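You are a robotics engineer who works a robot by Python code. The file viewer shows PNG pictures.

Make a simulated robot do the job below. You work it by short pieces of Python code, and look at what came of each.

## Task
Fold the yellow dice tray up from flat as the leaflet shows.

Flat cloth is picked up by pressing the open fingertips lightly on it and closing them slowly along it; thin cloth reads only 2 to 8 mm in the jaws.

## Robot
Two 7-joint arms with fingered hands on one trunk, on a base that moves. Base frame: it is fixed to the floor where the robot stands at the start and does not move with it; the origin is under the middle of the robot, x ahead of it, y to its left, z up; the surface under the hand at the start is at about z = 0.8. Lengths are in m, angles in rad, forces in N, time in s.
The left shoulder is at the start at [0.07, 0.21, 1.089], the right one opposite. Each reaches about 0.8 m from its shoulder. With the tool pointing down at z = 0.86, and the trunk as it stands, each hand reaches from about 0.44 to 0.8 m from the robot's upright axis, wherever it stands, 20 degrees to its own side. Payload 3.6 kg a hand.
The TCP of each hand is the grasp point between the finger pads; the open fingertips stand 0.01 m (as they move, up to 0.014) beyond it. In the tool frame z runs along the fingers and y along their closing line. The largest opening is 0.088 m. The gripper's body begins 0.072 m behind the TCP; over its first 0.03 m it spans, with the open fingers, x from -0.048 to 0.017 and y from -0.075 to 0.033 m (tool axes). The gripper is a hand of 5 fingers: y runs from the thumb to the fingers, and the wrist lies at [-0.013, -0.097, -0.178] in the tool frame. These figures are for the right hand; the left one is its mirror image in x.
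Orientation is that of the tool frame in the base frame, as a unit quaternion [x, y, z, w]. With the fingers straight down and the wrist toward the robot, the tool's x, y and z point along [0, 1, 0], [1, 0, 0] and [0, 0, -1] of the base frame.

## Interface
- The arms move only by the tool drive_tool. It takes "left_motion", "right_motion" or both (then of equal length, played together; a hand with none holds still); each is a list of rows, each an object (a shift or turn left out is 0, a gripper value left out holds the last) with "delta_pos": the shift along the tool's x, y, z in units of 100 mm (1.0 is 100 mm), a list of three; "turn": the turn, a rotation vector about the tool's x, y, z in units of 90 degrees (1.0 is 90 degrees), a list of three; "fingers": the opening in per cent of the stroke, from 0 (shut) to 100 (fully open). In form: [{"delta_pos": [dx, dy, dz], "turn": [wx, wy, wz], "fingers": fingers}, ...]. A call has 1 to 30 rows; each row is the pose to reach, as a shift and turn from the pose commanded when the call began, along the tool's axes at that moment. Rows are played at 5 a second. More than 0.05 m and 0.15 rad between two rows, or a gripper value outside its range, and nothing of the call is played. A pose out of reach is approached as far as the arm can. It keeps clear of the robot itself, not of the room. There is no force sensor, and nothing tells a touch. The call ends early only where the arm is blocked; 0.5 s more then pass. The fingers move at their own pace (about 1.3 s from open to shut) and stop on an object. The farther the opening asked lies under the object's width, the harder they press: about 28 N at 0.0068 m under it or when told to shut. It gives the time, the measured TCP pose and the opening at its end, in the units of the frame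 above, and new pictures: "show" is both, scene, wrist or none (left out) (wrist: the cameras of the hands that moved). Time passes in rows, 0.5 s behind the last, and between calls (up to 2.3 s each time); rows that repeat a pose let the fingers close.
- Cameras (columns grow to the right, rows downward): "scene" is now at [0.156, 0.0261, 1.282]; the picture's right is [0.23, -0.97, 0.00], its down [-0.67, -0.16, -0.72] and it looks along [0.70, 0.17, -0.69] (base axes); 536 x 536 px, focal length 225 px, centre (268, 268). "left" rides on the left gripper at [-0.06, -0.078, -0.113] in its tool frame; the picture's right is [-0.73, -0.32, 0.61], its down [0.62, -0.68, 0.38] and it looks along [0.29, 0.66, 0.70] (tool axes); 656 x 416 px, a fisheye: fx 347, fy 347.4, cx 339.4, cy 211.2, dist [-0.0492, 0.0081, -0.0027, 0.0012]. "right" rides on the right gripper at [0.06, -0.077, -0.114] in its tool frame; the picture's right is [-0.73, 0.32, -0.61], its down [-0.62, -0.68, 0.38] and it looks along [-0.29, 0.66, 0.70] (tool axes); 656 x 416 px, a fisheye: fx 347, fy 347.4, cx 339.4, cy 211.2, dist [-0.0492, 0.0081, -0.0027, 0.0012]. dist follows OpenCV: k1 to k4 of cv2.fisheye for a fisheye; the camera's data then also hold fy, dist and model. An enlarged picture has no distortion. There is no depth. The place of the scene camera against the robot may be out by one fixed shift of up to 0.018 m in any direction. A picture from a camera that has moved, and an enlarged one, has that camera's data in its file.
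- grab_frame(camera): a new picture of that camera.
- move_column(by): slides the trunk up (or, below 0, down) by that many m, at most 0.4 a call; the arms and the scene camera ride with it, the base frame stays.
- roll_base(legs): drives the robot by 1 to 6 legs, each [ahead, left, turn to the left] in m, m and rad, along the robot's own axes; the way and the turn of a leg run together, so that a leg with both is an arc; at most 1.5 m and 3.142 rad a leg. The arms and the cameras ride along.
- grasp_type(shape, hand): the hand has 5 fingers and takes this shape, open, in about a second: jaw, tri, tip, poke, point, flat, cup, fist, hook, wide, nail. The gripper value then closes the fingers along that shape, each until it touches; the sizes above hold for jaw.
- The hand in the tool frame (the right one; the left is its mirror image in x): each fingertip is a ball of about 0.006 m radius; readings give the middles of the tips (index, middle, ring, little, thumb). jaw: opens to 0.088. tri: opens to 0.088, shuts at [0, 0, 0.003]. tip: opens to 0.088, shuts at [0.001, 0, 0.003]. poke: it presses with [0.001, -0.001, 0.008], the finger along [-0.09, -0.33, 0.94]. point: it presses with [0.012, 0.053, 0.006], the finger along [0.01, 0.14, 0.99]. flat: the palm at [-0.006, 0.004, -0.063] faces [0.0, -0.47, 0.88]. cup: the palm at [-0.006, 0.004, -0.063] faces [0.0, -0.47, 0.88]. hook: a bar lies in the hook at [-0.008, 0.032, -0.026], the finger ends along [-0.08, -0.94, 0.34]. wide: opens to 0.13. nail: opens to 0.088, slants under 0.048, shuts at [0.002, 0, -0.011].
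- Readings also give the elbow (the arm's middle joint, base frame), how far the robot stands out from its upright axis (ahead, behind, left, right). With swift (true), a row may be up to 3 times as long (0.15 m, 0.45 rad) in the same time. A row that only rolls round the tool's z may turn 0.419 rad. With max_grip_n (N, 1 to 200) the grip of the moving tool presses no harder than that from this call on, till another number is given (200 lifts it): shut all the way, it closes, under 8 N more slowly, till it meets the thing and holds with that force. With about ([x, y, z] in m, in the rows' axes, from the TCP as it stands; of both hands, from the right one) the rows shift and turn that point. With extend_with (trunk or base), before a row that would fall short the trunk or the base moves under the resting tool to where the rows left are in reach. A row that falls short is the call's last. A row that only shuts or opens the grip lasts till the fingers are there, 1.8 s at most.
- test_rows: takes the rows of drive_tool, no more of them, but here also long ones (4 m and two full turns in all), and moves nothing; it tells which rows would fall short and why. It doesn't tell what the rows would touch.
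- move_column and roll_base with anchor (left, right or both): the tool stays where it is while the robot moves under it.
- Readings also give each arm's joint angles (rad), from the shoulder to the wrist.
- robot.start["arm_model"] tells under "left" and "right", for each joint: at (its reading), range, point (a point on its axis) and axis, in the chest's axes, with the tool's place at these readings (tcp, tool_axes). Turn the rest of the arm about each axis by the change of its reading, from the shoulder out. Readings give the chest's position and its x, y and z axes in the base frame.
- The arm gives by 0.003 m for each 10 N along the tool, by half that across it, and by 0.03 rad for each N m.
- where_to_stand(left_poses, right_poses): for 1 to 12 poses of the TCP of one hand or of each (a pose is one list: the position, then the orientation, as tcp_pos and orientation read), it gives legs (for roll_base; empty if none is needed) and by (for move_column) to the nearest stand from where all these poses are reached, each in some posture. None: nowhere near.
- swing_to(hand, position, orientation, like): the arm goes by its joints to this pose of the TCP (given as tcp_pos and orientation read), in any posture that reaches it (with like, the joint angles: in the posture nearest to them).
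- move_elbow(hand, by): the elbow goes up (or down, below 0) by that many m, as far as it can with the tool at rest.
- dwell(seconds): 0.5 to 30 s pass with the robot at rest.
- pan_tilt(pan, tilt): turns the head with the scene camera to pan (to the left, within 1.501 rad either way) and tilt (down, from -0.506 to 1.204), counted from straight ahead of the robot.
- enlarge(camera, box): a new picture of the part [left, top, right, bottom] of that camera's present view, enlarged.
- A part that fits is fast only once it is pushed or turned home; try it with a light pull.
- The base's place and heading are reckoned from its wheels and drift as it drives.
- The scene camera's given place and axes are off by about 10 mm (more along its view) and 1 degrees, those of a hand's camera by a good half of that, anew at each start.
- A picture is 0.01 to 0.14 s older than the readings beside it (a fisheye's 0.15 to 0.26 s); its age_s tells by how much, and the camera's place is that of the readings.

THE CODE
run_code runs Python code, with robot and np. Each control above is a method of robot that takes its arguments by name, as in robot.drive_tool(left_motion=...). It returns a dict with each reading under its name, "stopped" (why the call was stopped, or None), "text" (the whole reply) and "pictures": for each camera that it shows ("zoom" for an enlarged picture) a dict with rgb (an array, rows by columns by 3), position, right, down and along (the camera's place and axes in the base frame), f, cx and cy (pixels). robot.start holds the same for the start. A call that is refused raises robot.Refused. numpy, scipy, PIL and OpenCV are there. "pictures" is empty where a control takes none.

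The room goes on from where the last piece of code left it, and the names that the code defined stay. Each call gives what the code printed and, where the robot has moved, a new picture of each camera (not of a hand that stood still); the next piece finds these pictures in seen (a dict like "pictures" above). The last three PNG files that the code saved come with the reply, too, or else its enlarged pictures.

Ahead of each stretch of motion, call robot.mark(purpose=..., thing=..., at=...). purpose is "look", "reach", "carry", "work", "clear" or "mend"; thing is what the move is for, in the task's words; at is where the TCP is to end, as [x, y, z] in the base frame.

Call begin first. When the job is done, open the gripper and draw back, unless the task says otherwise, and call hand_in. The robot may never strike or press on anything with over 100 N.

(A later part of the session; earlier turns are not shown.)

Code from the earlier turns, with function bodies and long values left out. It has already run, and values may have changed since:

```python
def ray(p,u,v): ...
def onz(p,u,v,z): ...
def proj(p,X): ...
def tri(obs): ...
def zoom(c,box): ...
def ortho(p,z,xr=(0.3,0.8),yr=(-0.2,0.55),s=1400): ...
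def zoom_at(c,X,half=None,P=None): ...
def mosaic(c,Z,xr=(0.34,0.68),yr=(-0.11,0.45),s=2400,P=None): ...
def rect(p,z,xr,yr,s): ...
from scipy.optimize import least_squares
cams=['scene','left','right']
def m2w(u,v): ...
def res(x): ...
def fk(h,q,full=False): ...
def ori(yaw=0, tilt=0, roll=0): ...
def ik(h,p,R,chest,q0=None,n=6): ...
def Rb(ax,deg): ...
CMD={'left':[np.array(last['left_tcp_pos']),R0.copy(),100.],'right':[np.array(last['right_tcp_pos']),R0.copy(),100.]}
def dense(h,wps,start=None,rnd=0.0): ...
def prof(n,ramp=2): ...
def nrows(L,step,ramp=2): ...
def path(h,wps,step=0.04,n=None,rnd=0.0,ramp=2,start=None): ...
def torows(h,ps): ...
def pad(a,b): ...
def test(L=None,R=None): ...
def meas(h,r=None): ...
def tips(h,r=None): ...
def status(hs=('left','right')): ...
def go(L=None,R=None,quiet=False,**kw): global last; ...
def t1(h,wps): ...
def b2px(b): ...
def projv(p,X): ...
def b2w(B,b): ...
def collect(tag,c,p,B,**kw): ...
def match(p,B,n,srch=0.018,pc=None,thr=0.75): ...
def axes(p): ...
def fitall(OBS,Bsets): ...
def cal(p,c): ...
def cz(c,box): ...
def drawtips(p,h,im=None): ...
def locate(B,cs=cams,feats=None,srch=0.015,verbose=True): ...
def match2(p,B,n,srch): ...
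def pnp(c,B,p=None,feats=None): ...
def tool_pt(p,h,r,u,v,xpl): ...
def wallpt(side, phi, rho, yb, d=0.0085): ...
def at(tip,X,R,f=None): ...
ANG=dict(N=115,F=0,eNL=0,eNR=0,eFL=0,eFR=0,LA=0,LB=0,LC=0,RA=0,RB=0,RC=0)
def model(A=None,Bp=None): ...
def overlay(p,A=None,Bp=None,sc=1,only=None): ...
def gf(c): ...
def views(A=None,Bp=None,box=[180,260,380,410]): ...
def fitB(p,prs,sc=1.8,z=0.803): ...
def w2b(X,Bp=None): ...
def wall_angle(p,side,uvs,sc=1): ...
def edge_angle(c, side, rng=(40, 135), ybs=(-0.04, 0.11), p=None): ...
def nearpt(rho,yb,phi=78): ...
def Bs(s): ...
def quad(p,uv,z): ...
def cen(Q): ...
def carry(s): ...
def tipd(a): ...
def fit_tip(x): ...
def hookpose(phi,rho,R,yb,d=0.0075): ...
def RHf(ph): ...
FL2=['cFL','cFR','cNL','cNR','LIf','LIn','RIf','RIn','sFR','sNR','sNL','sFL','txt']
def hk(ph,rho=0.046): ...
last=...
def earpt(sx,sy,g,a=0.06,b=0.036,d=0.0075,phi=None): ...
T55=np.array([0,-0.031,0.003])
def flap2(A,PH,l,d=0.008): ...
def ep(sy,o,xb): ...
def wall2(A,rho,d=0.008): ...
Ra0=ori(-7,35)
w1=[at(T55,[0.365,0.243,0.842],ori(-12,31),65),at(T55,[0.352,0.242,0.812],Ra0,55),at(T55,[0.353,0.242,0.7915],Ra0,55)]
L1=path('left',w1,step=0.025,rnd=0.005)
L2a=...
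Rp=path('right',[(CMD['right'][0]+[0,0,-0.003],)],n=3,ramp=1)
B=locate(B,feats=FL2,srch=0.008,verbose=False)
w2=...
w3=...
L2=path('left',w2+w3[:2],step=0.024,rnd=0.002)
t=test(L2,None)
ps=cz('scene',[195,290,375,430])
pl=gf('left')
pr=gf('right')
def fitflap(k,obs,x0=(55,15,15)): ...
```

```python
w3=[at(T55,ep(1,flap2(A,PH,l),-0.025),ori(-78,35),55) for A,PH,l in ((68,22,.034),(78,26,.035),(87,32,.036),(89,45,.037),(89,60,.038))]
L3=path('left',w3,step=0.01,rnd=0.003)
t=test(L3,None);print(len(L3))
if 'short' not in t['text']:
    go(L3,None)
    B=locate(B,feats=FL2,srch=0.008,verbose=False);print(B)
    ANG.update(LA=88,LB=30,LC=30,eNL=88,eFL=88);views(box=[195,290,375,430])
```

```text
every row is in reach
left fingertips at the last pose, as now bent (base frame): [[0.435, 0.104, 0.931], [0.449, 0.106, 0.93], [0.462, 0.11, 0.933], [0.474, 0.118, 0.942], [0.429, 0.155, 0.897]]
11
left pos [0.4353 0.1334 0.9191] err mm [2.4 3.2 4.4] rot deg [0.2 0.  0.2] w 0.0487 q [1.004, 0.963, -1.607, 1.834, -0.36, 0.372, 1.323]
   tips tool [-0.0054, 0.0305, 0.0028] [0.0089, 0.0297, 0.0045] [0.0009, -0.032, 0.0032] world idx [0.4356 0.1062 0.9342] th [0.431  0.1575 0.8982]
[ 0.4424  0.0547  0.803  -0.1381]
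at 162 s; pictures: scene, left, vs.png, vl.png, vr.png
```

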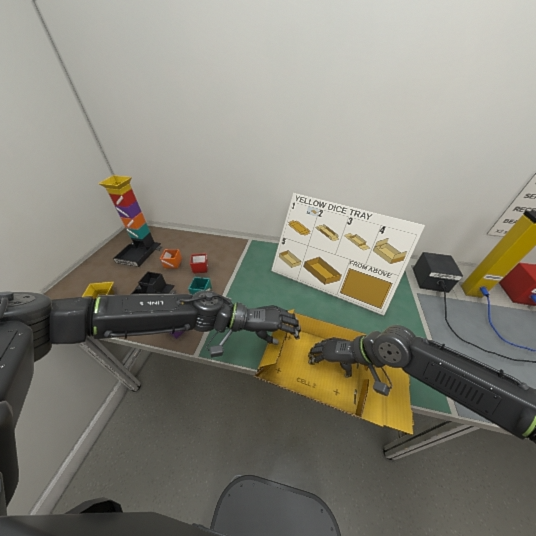

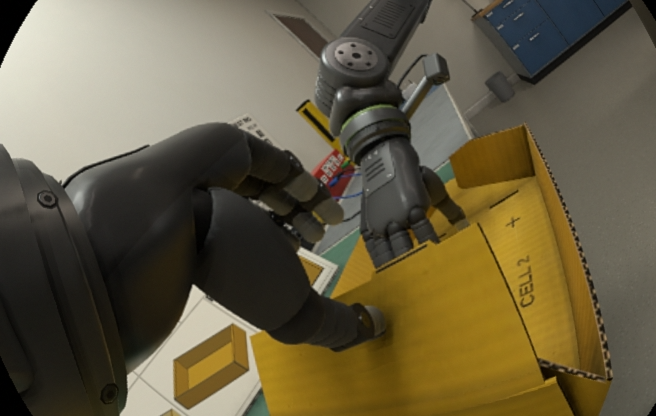

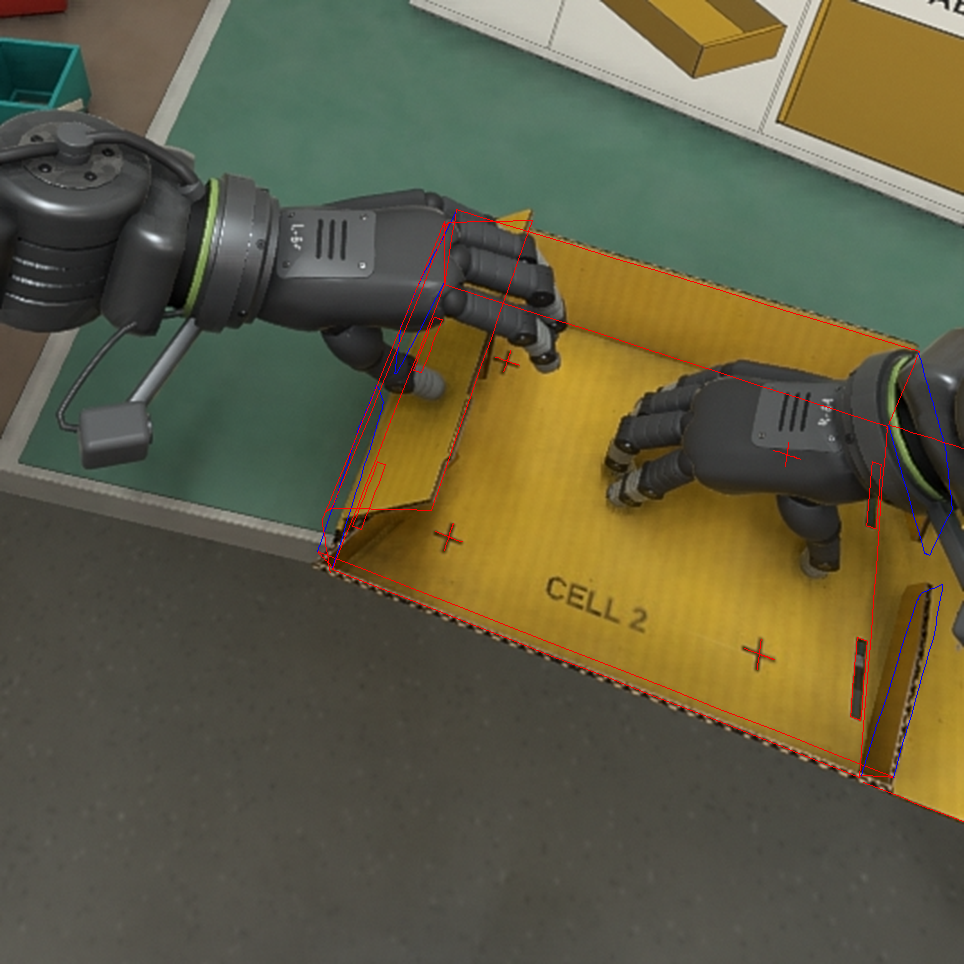

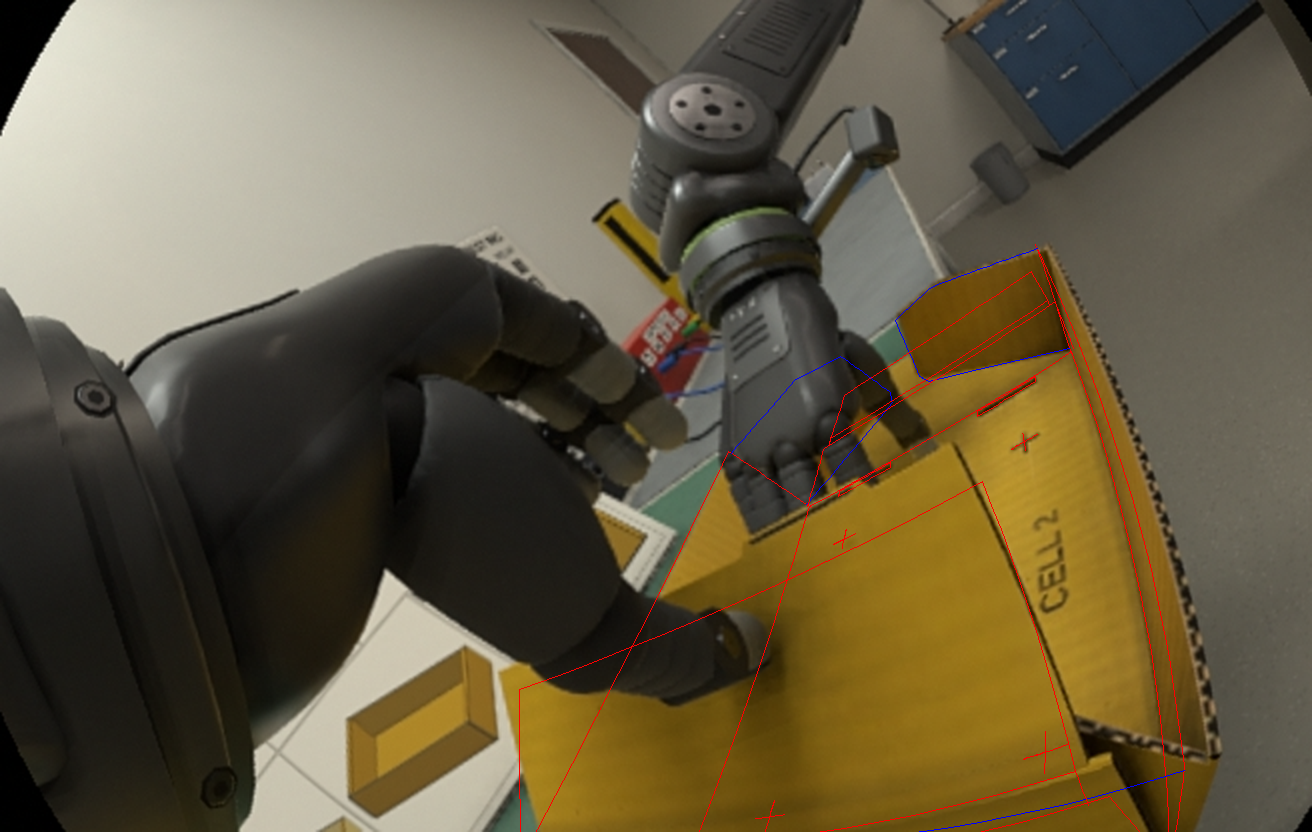

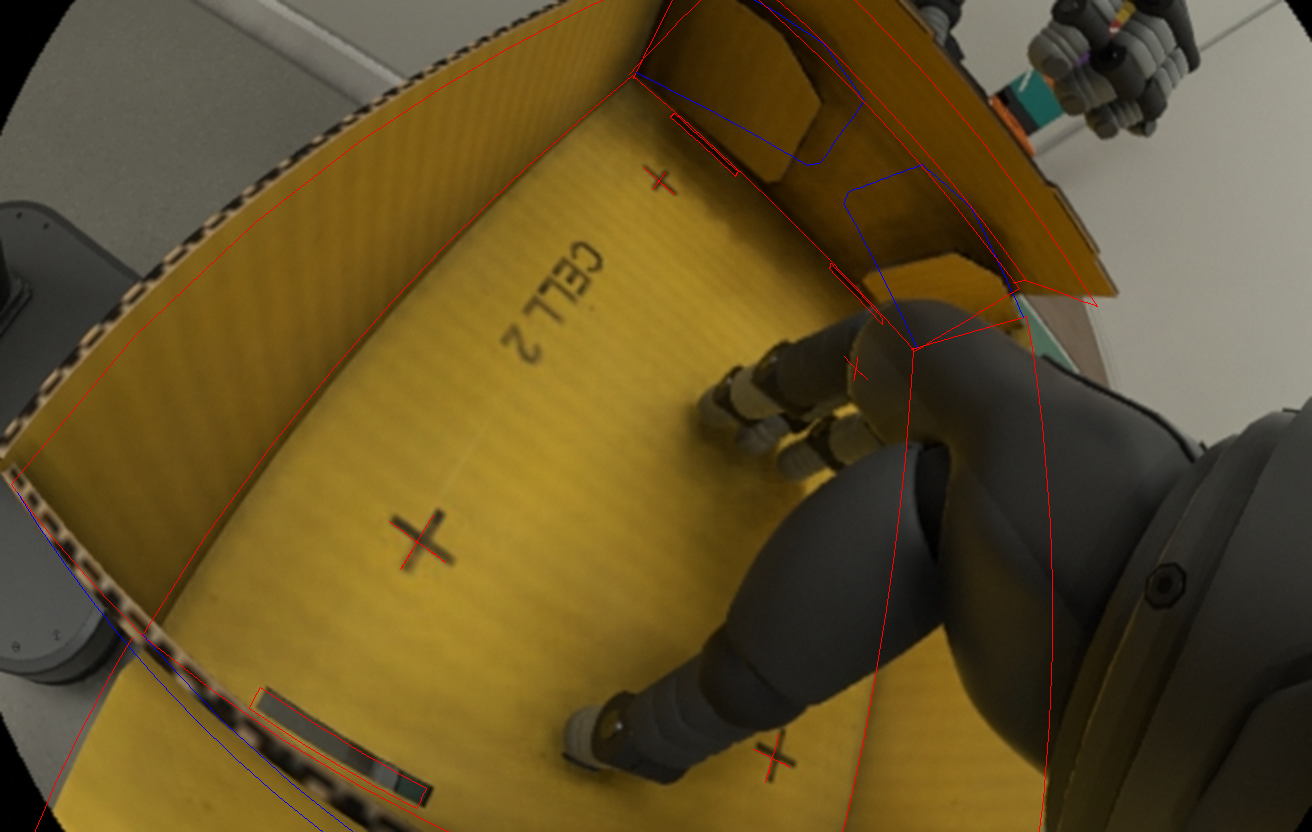

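```python
ps=cz('scene',[195,290,375,430]);pl=gf('left');pr=gf('right')
fitflap('L',[(ps,1.8,'C',2,(532,210)),(ps,1.8,'C',1,(433,500)),(pl,2,'C',1,(956,443)),(pl,2,'A',1,(1112,754)),(pr,2,'C',2,(1116,296))],x0=(95,20,20))
w=[at(T55,ep(1,flap2(A,PH,l),-0.025),ori(-78,tl),55) for A,PH,l,tl in ((89,40,.038,35),(76,28,.04,33),(62,22,.044,31),(50,20,.05,29))]
w+=[at(T55,ep(1,np.array([0.066,0.128]),-0.02),ori(-82,24),65)]
L4=path('left',w,step=0.02,rnd=0.004)
t=test(L4,None);print(len(L4))
if 'short' not in t['text']:
    robot.mark(purpose='clear',thing='left end wall',at=[float(x) for x in L4[-1][0]])
    go(L4,None)
    ANG.update(LA=54,LB=10,LC=10,eNL=75,eFL=77);views(box=[195,290,375,430])
```

```text
[96.5 18.3 19.9] [-0.2  1.4 -0.4 -0.3  0.3 -1.7  0.  -2.4  0.3 -0.4  0.5]
every row is in reach
left fingertips at the last pose, as now bent (base frame): [[0.453, 0.193, 0.956], [0.467, 0.195, 0.955], [0.481, 0.197, 0.958], [0.493, 0.202, 0.968], [0.45, 0.25, 0.932]]
9
left pos [0.4538 0.2227 0.9451] err mm [0.9 0.9 0.3] rot deg [-0.2  0.1 -0.2] w 0.0575 q [1.278, 1.1, -1.744, 1.772, -0.555, 0.642, 1.58]
   tips tool [-0.0056, 0.0343, 0.0028] [0.0088, 0.034, 0.0045] [-0.0002, -0.0351, 0.0023] world idx [0.4527 0.1898 0.9566] th [0.4493 0.2535 0.9286]
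at 168 s; pictures: scene, left, vs.png, vl.png, vr.png
```

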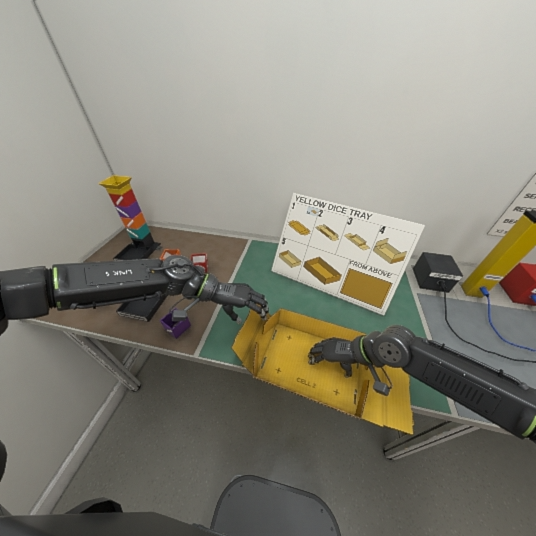

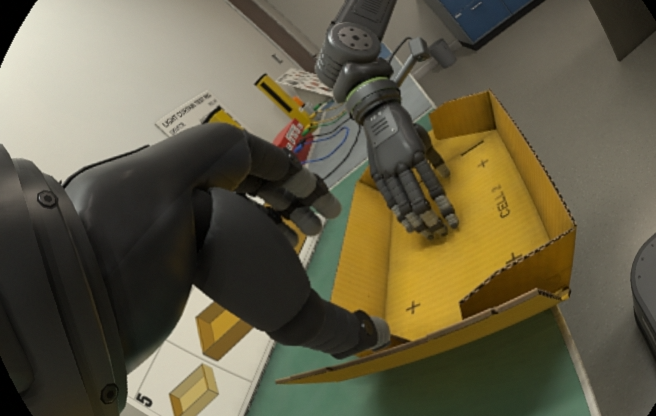

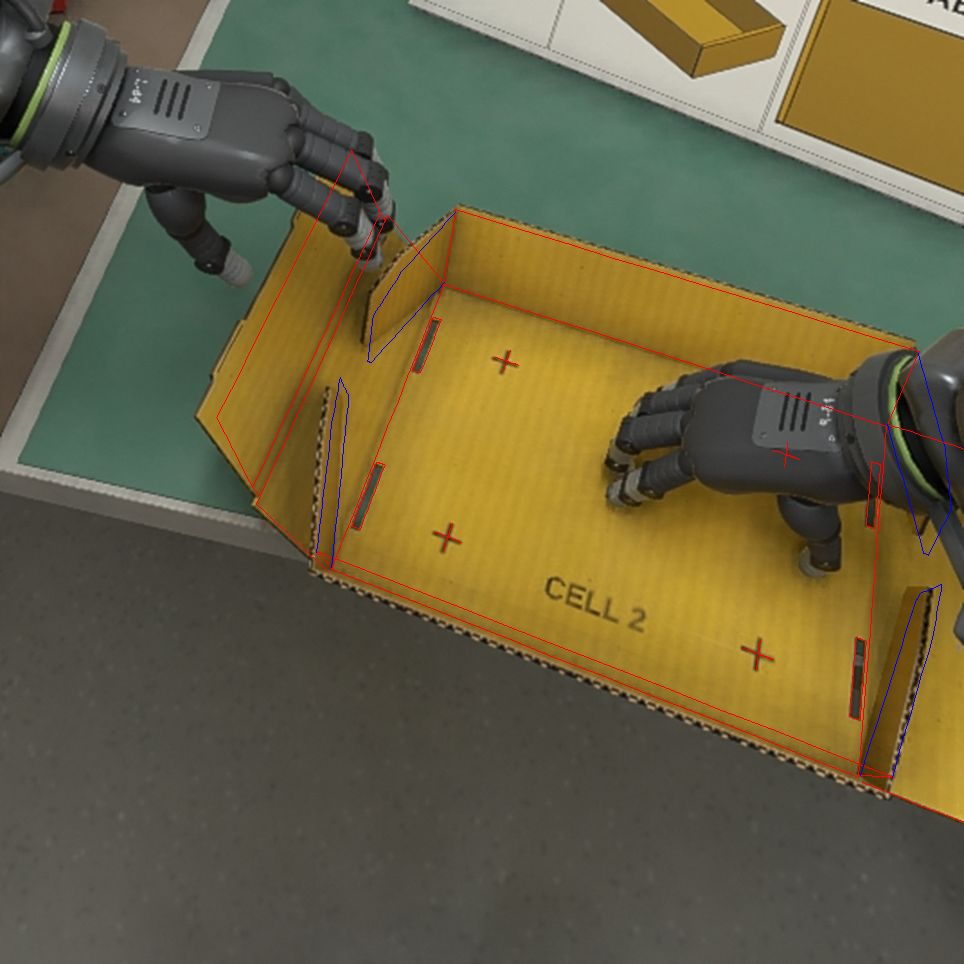

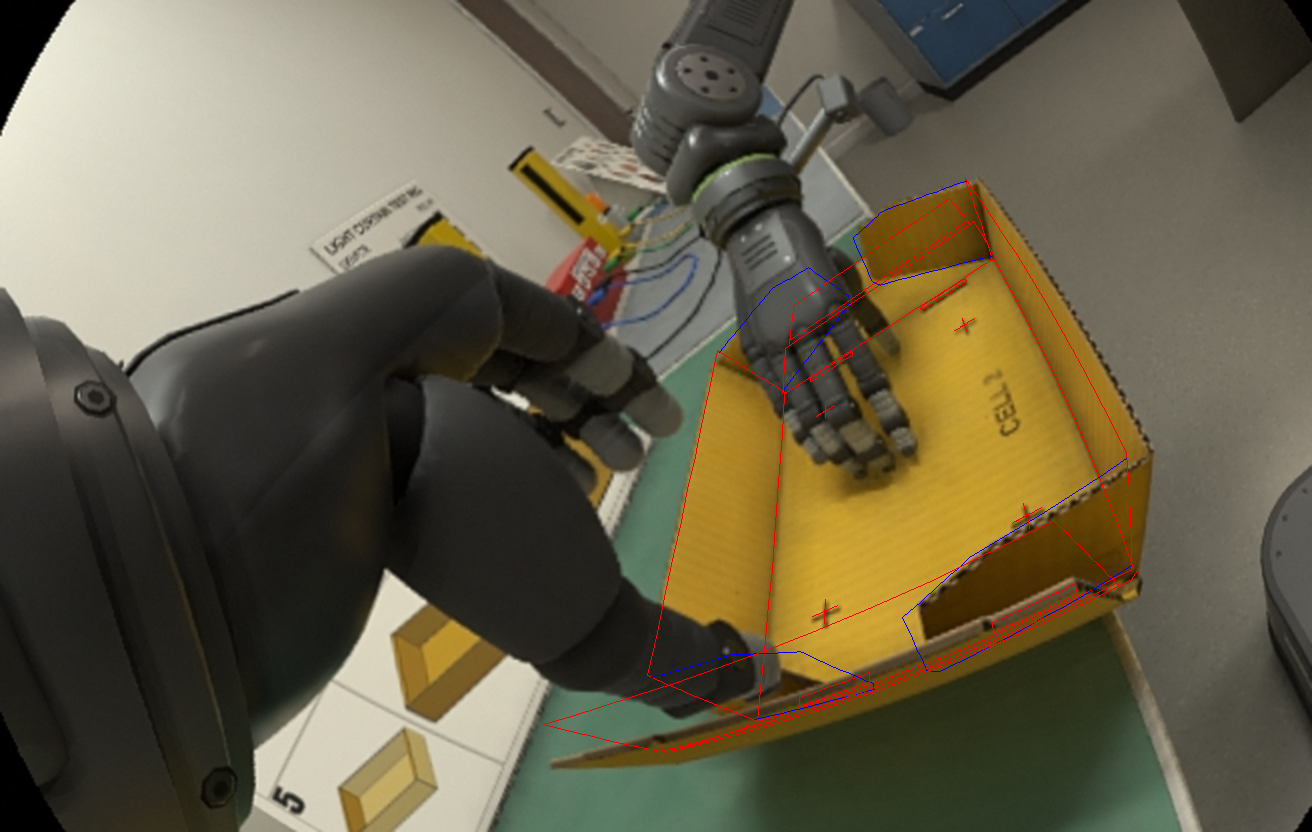

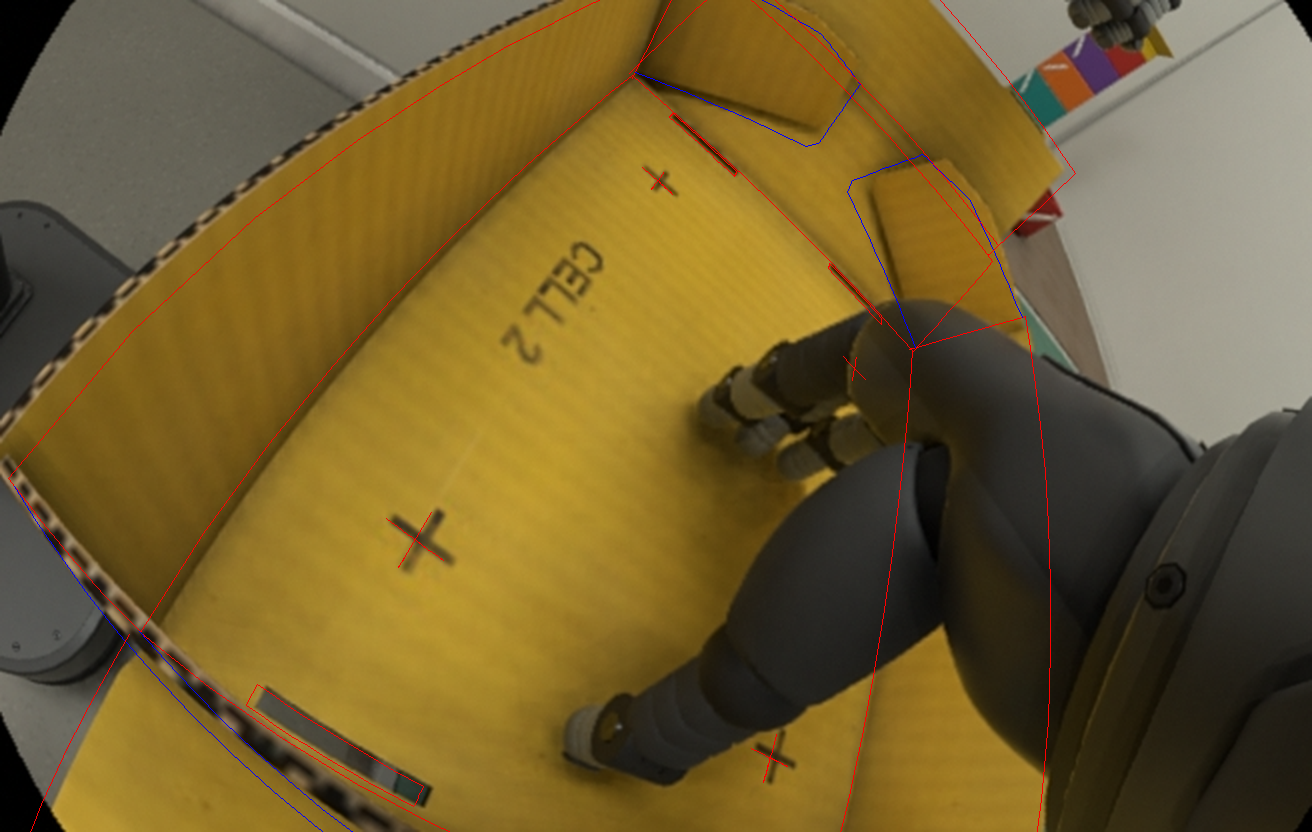

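```python
HA=0.1275;EW=0.0593;RIM=0.006;IW=0.056
ANG.update(LA=52,LB=6,LC=6,N=71,F=74,eNL=73,eFL=75)
yB=np.degrees(B[3])
LHOLD=ori(-86+yB)
pH=b2w(B,[-0.002,0.05,0])
w=[(b2w(B,[-0.008,0.13,0.142]),ori(-88,10),85),(b2w(B,[-0.003,0.062,0.115]),ori(-92,2),100),([pH[0],pH[1],0.86],LHOLD,100),([pH[0],pH[1],0.822],LHOLD,100)]
La_=path('left',w,step=0.026,rnd=0.012)
La_=[list(CMD['left'])]*3+La_+path('left',[([pH[0],pH[1],0.803],)],n=4,ramp=1,start=La_[-1])
pc=CMD['right'][0];RR0=ori(70,35)
w=[([pc[0],pc[1],0.83],),([pc[0],pc[1]-0.005,0.895],ori(76,6),90),at(T55,b2w(B,[-0.03,-0.19,0.088]),ori(72,24),65),at(T55,ep(-1,[0.142,0.05],-0.045),RR0,55),at(T55,ep(-1,[0.14,-0.009],-0.045),RR0,55)]
Ra_=path('right',w,step=0.03,rnd=0.008)
print(len(La_),len(Ra_));t=test(*pad(La_,Ra_))
print(np.array([np.r_[w2b(p+R@np.array([0,-0.0065-0.0435*f/100,0.002])),w2b(p+R@np.array([0,0.0065+0.0435*f/100,0.003]))] for p,R,f in Ra_]).round(3))
print(np.array([np.r_[w2b(p+R@np.array([0,-0.0065-0.0435*f/100,0.002])),w2b(p+R@np.array([0,0.0065+0.0435*f/100,0.003]))] for p,R,f in La_]).round(3))
```

```text
19 14
every row is in reach
left fingertips at the last pose, as now bent (base frame): [[0.441, 0.071, 0.801], [0.455, 0.07, 0.8], [0.469, 0.07, 0.803], [0.481, 0.069, 0.814], [0.451, 0.14, 0.801]]
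right fingertips at the last pose, as now bent (base frame): [[0.38, -0.141, 0.84], [0.393, -0.144, 0.84], [0.406, -0.151, 0.843], [0.414, -0.165, 0.856], [0.356, -0.216, 0.786]]
[[-0.005 -0.101  0.007 -0.002 -0.001  0.006]
 [-0.005 -0.101  0.027 -0.002 -0.001  0.026]
 [-0.006 -0.101  0.054  0.    -0.005  0.058]
 [-0.008 -0.102  0.08   0.002 -0.011  0.088]
 [-0.013 -0.122  0.085 -0.003 -0.037  0.099]
 [-0.019 -0.147  0.085 -0.008 -0.069  0.105]
 [-0.025 -0.172  0.086 -0.014 -0.102  0.11 ]
 [-0.031 -0.196  0.085 -0.02  -0.134  0.113]
 [-0.036 -0.221  0.074 -0.025 -0.163  0.104]
 [-0.04  -0.245  0.062 -0.03  -0.191  0.094]
 [-0.045 -0.267  0.048 -0.034 -0.217  0.082]
 [-0.045 -0.269  0.02  -0.034 -0.219  0.054]
 [-0.045 -0.268  0.    -0.034 -0.219  0.035]
 [-0.045 -0.268 -0.009 -0.034 -0.218  0.025]]
[[-0.021  0.197  0.126 -0.004  0.135  0.153]
 [-0.021  0.197  0.126 -0.004  0.135  0.153]
 [-0.021  0.197  0.126 -0.004  0.135  0.153]
 [-0.021  0.194  0.126 -0.003  0.13   0.153]
 [-0.02   0.189  0.127 -0.002  0.121  0.152]
 [-0.018  0.182  0.129 -0.001  0.107  0.15 ]
 [-0.016  0.174  0.131 -0.001  0.092  0.147]
 [-0.014  0.159  0.128  0.     0.071  0.14 ]
 [-0.011  0.138  0.12   0.001  0.045  0.128]
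 [-0.009  0.118  0.111  0.002  0.02   0.115]
 [-0.007  0.108  0.092  0.002  0.008  0.094]
 [-0.006  0.103  0.068  0.002  0.003  0.068]
 [-0.006  0.1    0.043  0.001  0.     0.042]
 [-0.005  0.1    0.026  0.001  0.     0.025]
 [-0.005  0.1    0.017  0.001  0.     0.016]
 [-0.005  0.1    0.014  0.001  0.     0.013]
 [-0.005  0.1    0.008  0.001  0.     0.007]
 [-0.005  0.1    0.001  0.001  0.     0.   ]
 [-0.005  0.1   -0.002  0.001  0.    -0.003]]
at 170 s; pictures: scene
```

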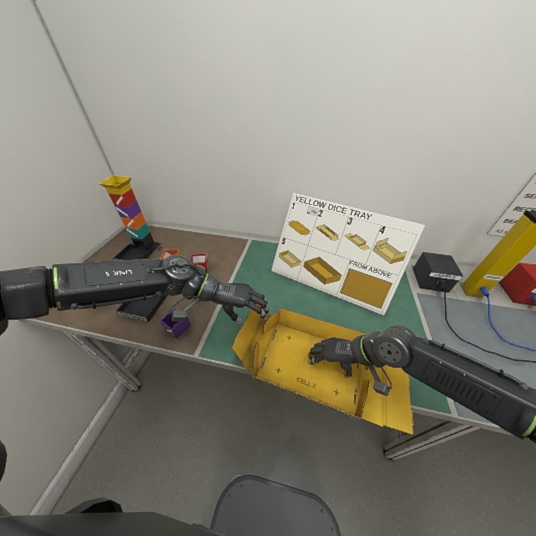

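```python
Ra_=path('right',w,n=17,rnd=0.008)
robot.mark(purpose='reach',thing='right end wall, from under its overhang (left hand holds the floor)',at=[float(x) for x in Ra_[-1][0]])
go(La_,Ra_)
B=locate(B,feats=['cFL','cFR','cNL','cNR','RIf','RIn','sFR','sNR','sNL','sFL','txt'],srch=0.008,verbose=False);print(B)
print([edge_angle(c,-1,rng=(55,95),ybs=(-0.08,0.08)) for c in cams])
views(box=[250,290,440,450])
```

```text
left pos [0.4496 0.1031 0.8097] err mm [ 2.3 -1.4  6.7] rot deg [-0.8 -0.1  0.4] w 0.0871 q [1.368, 0.476, -2.121, 1.506, -0.99, 0.433, 2.028]
   tips tool [-0.0049, 0.0498, 0.0016] [0.0092, 0.0507, 0.0028] [-0.0008, -0.0502, 0.0011] world idx [0.4416 0.0537 0.8088] th [0.4519 0.1532 0.8079]
right pos [ 0.3719 -0.182   0.8151] err mm [ 2.8 -0.2  2.4] rot deg [-0.1 -0.1 -0.2] w 0.0483 q [-0.122, 1.009, -0.45, 1.548, 2.492, -0.904, -1.979]
   tips tool [0.0052, 0.0312, 0.0043] [-0.0087, 0.0298, 0.0028] [-0.0001, -0.0305, 0.0033] world idx [ 0.3767 -0.1539  0.8294] th [ 0.3641 -0.2038  0.7949]
[ 0.4421  0.0557  0.803  -0.1378]
[np.float64(68.0), np.float64(93.0), np.float64(62.0)]
at 174 s; pictures: scene, right, left, vs.png, vl.png, vr.png
```

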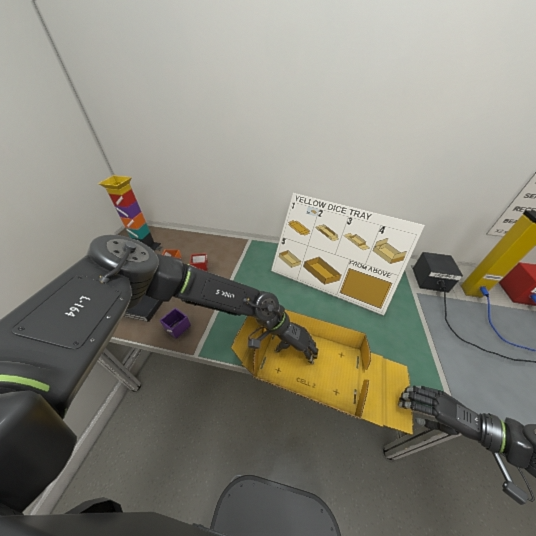

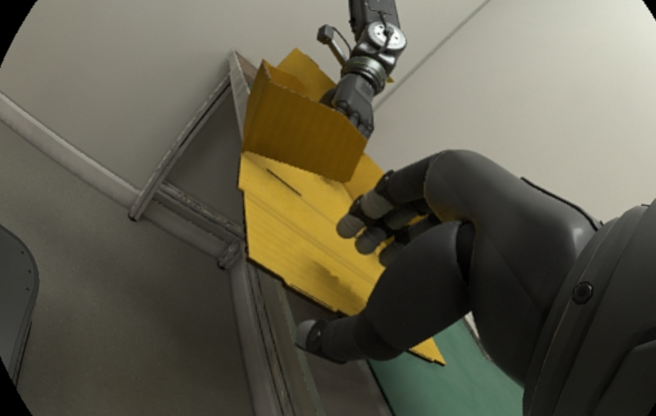

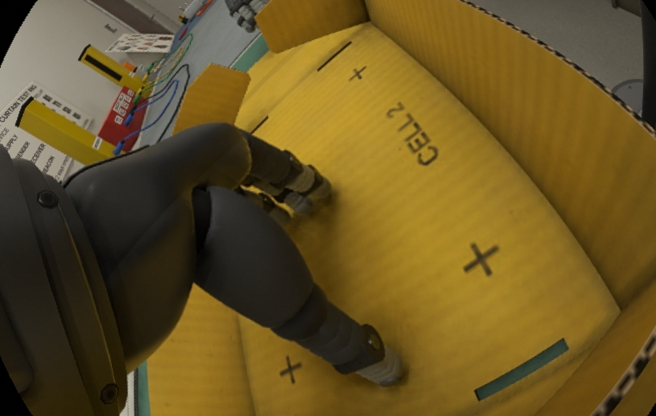

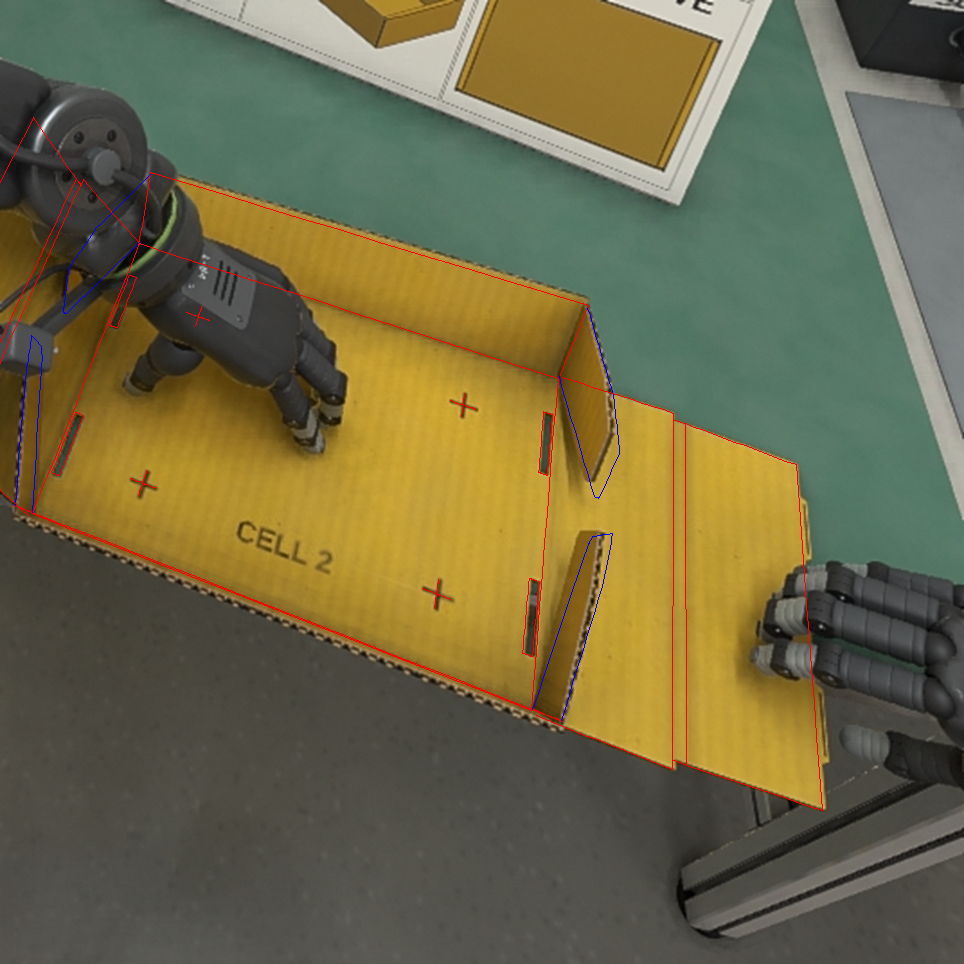

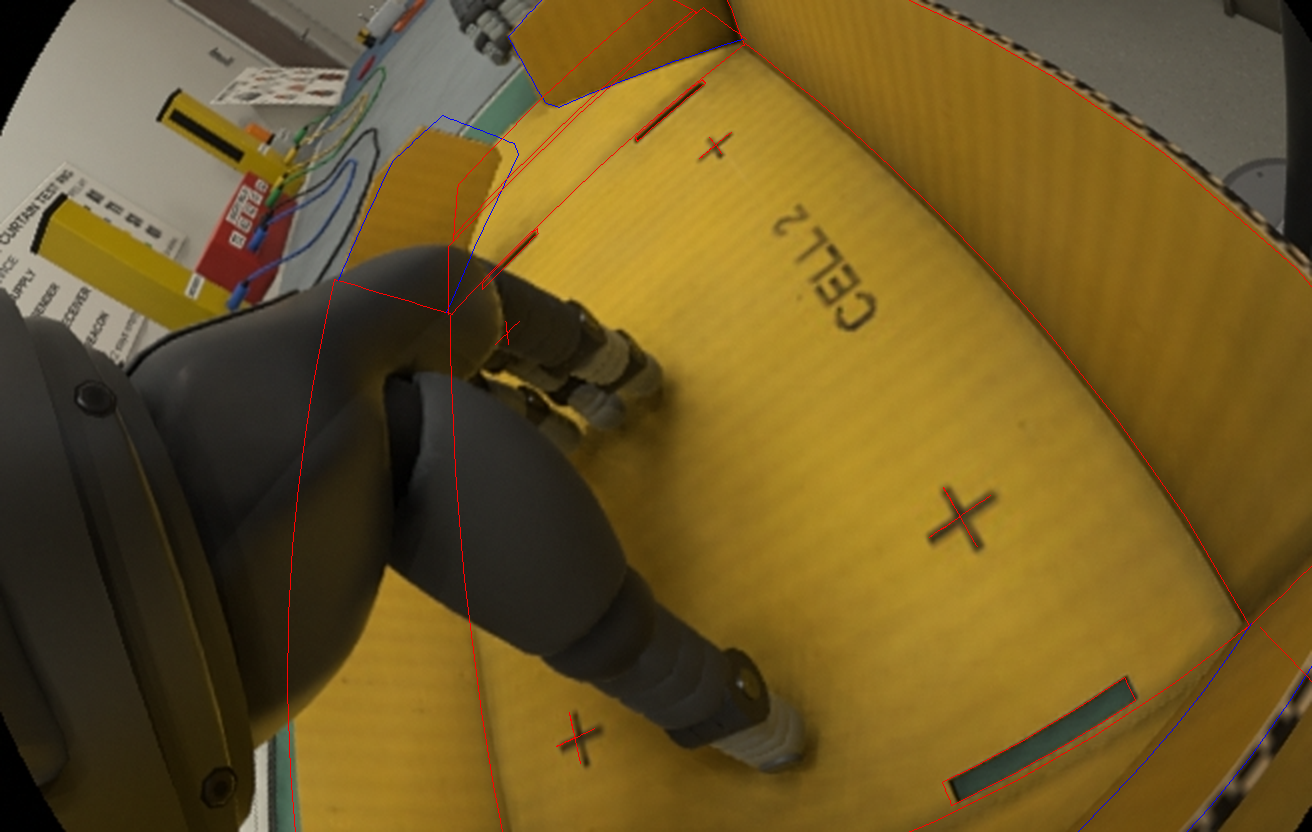

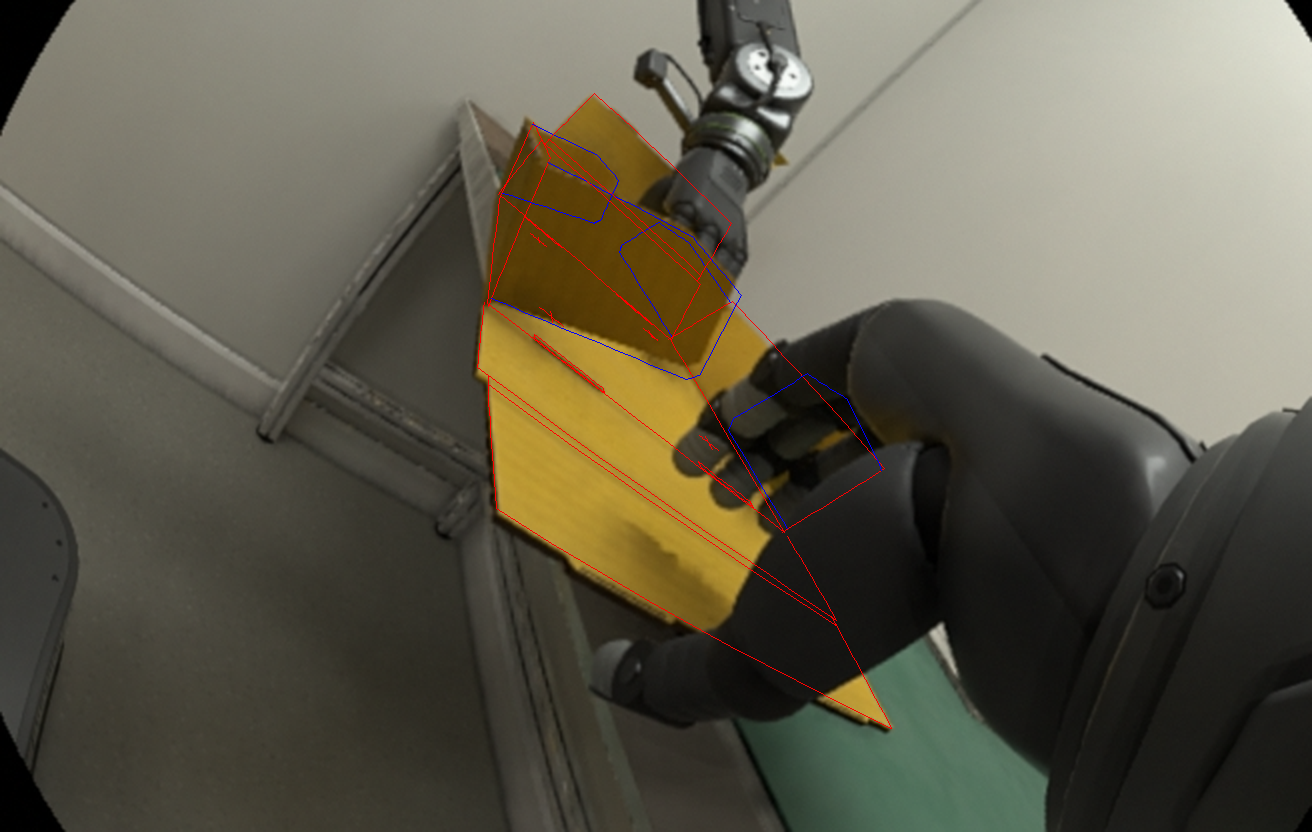

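```python
CMD['right'][0]=CMD['right'][0]+[0.002,0,0.0018];ANG.update(N=69,F=72)
yB=np.degrees(B[3])
w=[at(T55,ep(-1,[0.109,-0.0095],-0.045),RR0,55)]
w+=[at(T55,ep(-1,flap2(A,PH,l),xb),ori(yw,35),55) for A,PH,l,xb,yw in ((8,2,.043,-0.044,70),(22,8,.042,-0.04,72),(40,14,.04,-0.032,76),(58,19,.038,-0.025,78),(75,26,.038,-0.02,80),(88,36,.038,-0.02,80))]
R1=path('right',w,step=0.013,rnd=0.003)
t=test(None,R1);print(len(R1))
if 'short' not in t['text']:
    robot.mark(purpose='work',thing='right end wall, folded up',at=[float(x) for x in R1[-1][0]])
    go(None,R1)
    FL3=['cFL','cFR','cNL','cNR','sFR','sNR','sNL','sFL','txt']
    B=locate(B,feats=FL3,srch=0.008,verbose=False);print(B)
    ANG.update(RA=88,RB=18,RC=18,eNR=90,eFR=90);views(box=[250,290,440,450])
```

```text
every row is in reach
right fingertips at the last pose, as now bent (base frame): [[0.41, -0.002, 0.937], [0.424, -0.006, 0.937], [0.437, -0.01, 0.939], [0.449, -0.016, 0.949], [0.406, -0.052, 0.902]]
20
right pos [ 0.4104 -0.0293  0.9221] err mm [-0.4  1.2 -0.6] rot deg [-0.2  0.1 -0.2] w 0.0487 q [0.332, 0.942, -0.757, 1.888, 2.1, -0.716, -1.353]
   tips tool [0.0052, 0.0312, 0.0043] [-0.0087, 0.0298, 0.0028] [-0.0013, -0.0324, 0.0026] world idx [ 0.4103 -0.0007  0.9364] th [ 0.4072 -0.0543  0.9015]
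[ 0.4413  0.0564  0.803  -0.1344]
at 180 s; pictures: scene, right, left, vs.png, vl.png, vr.png
```

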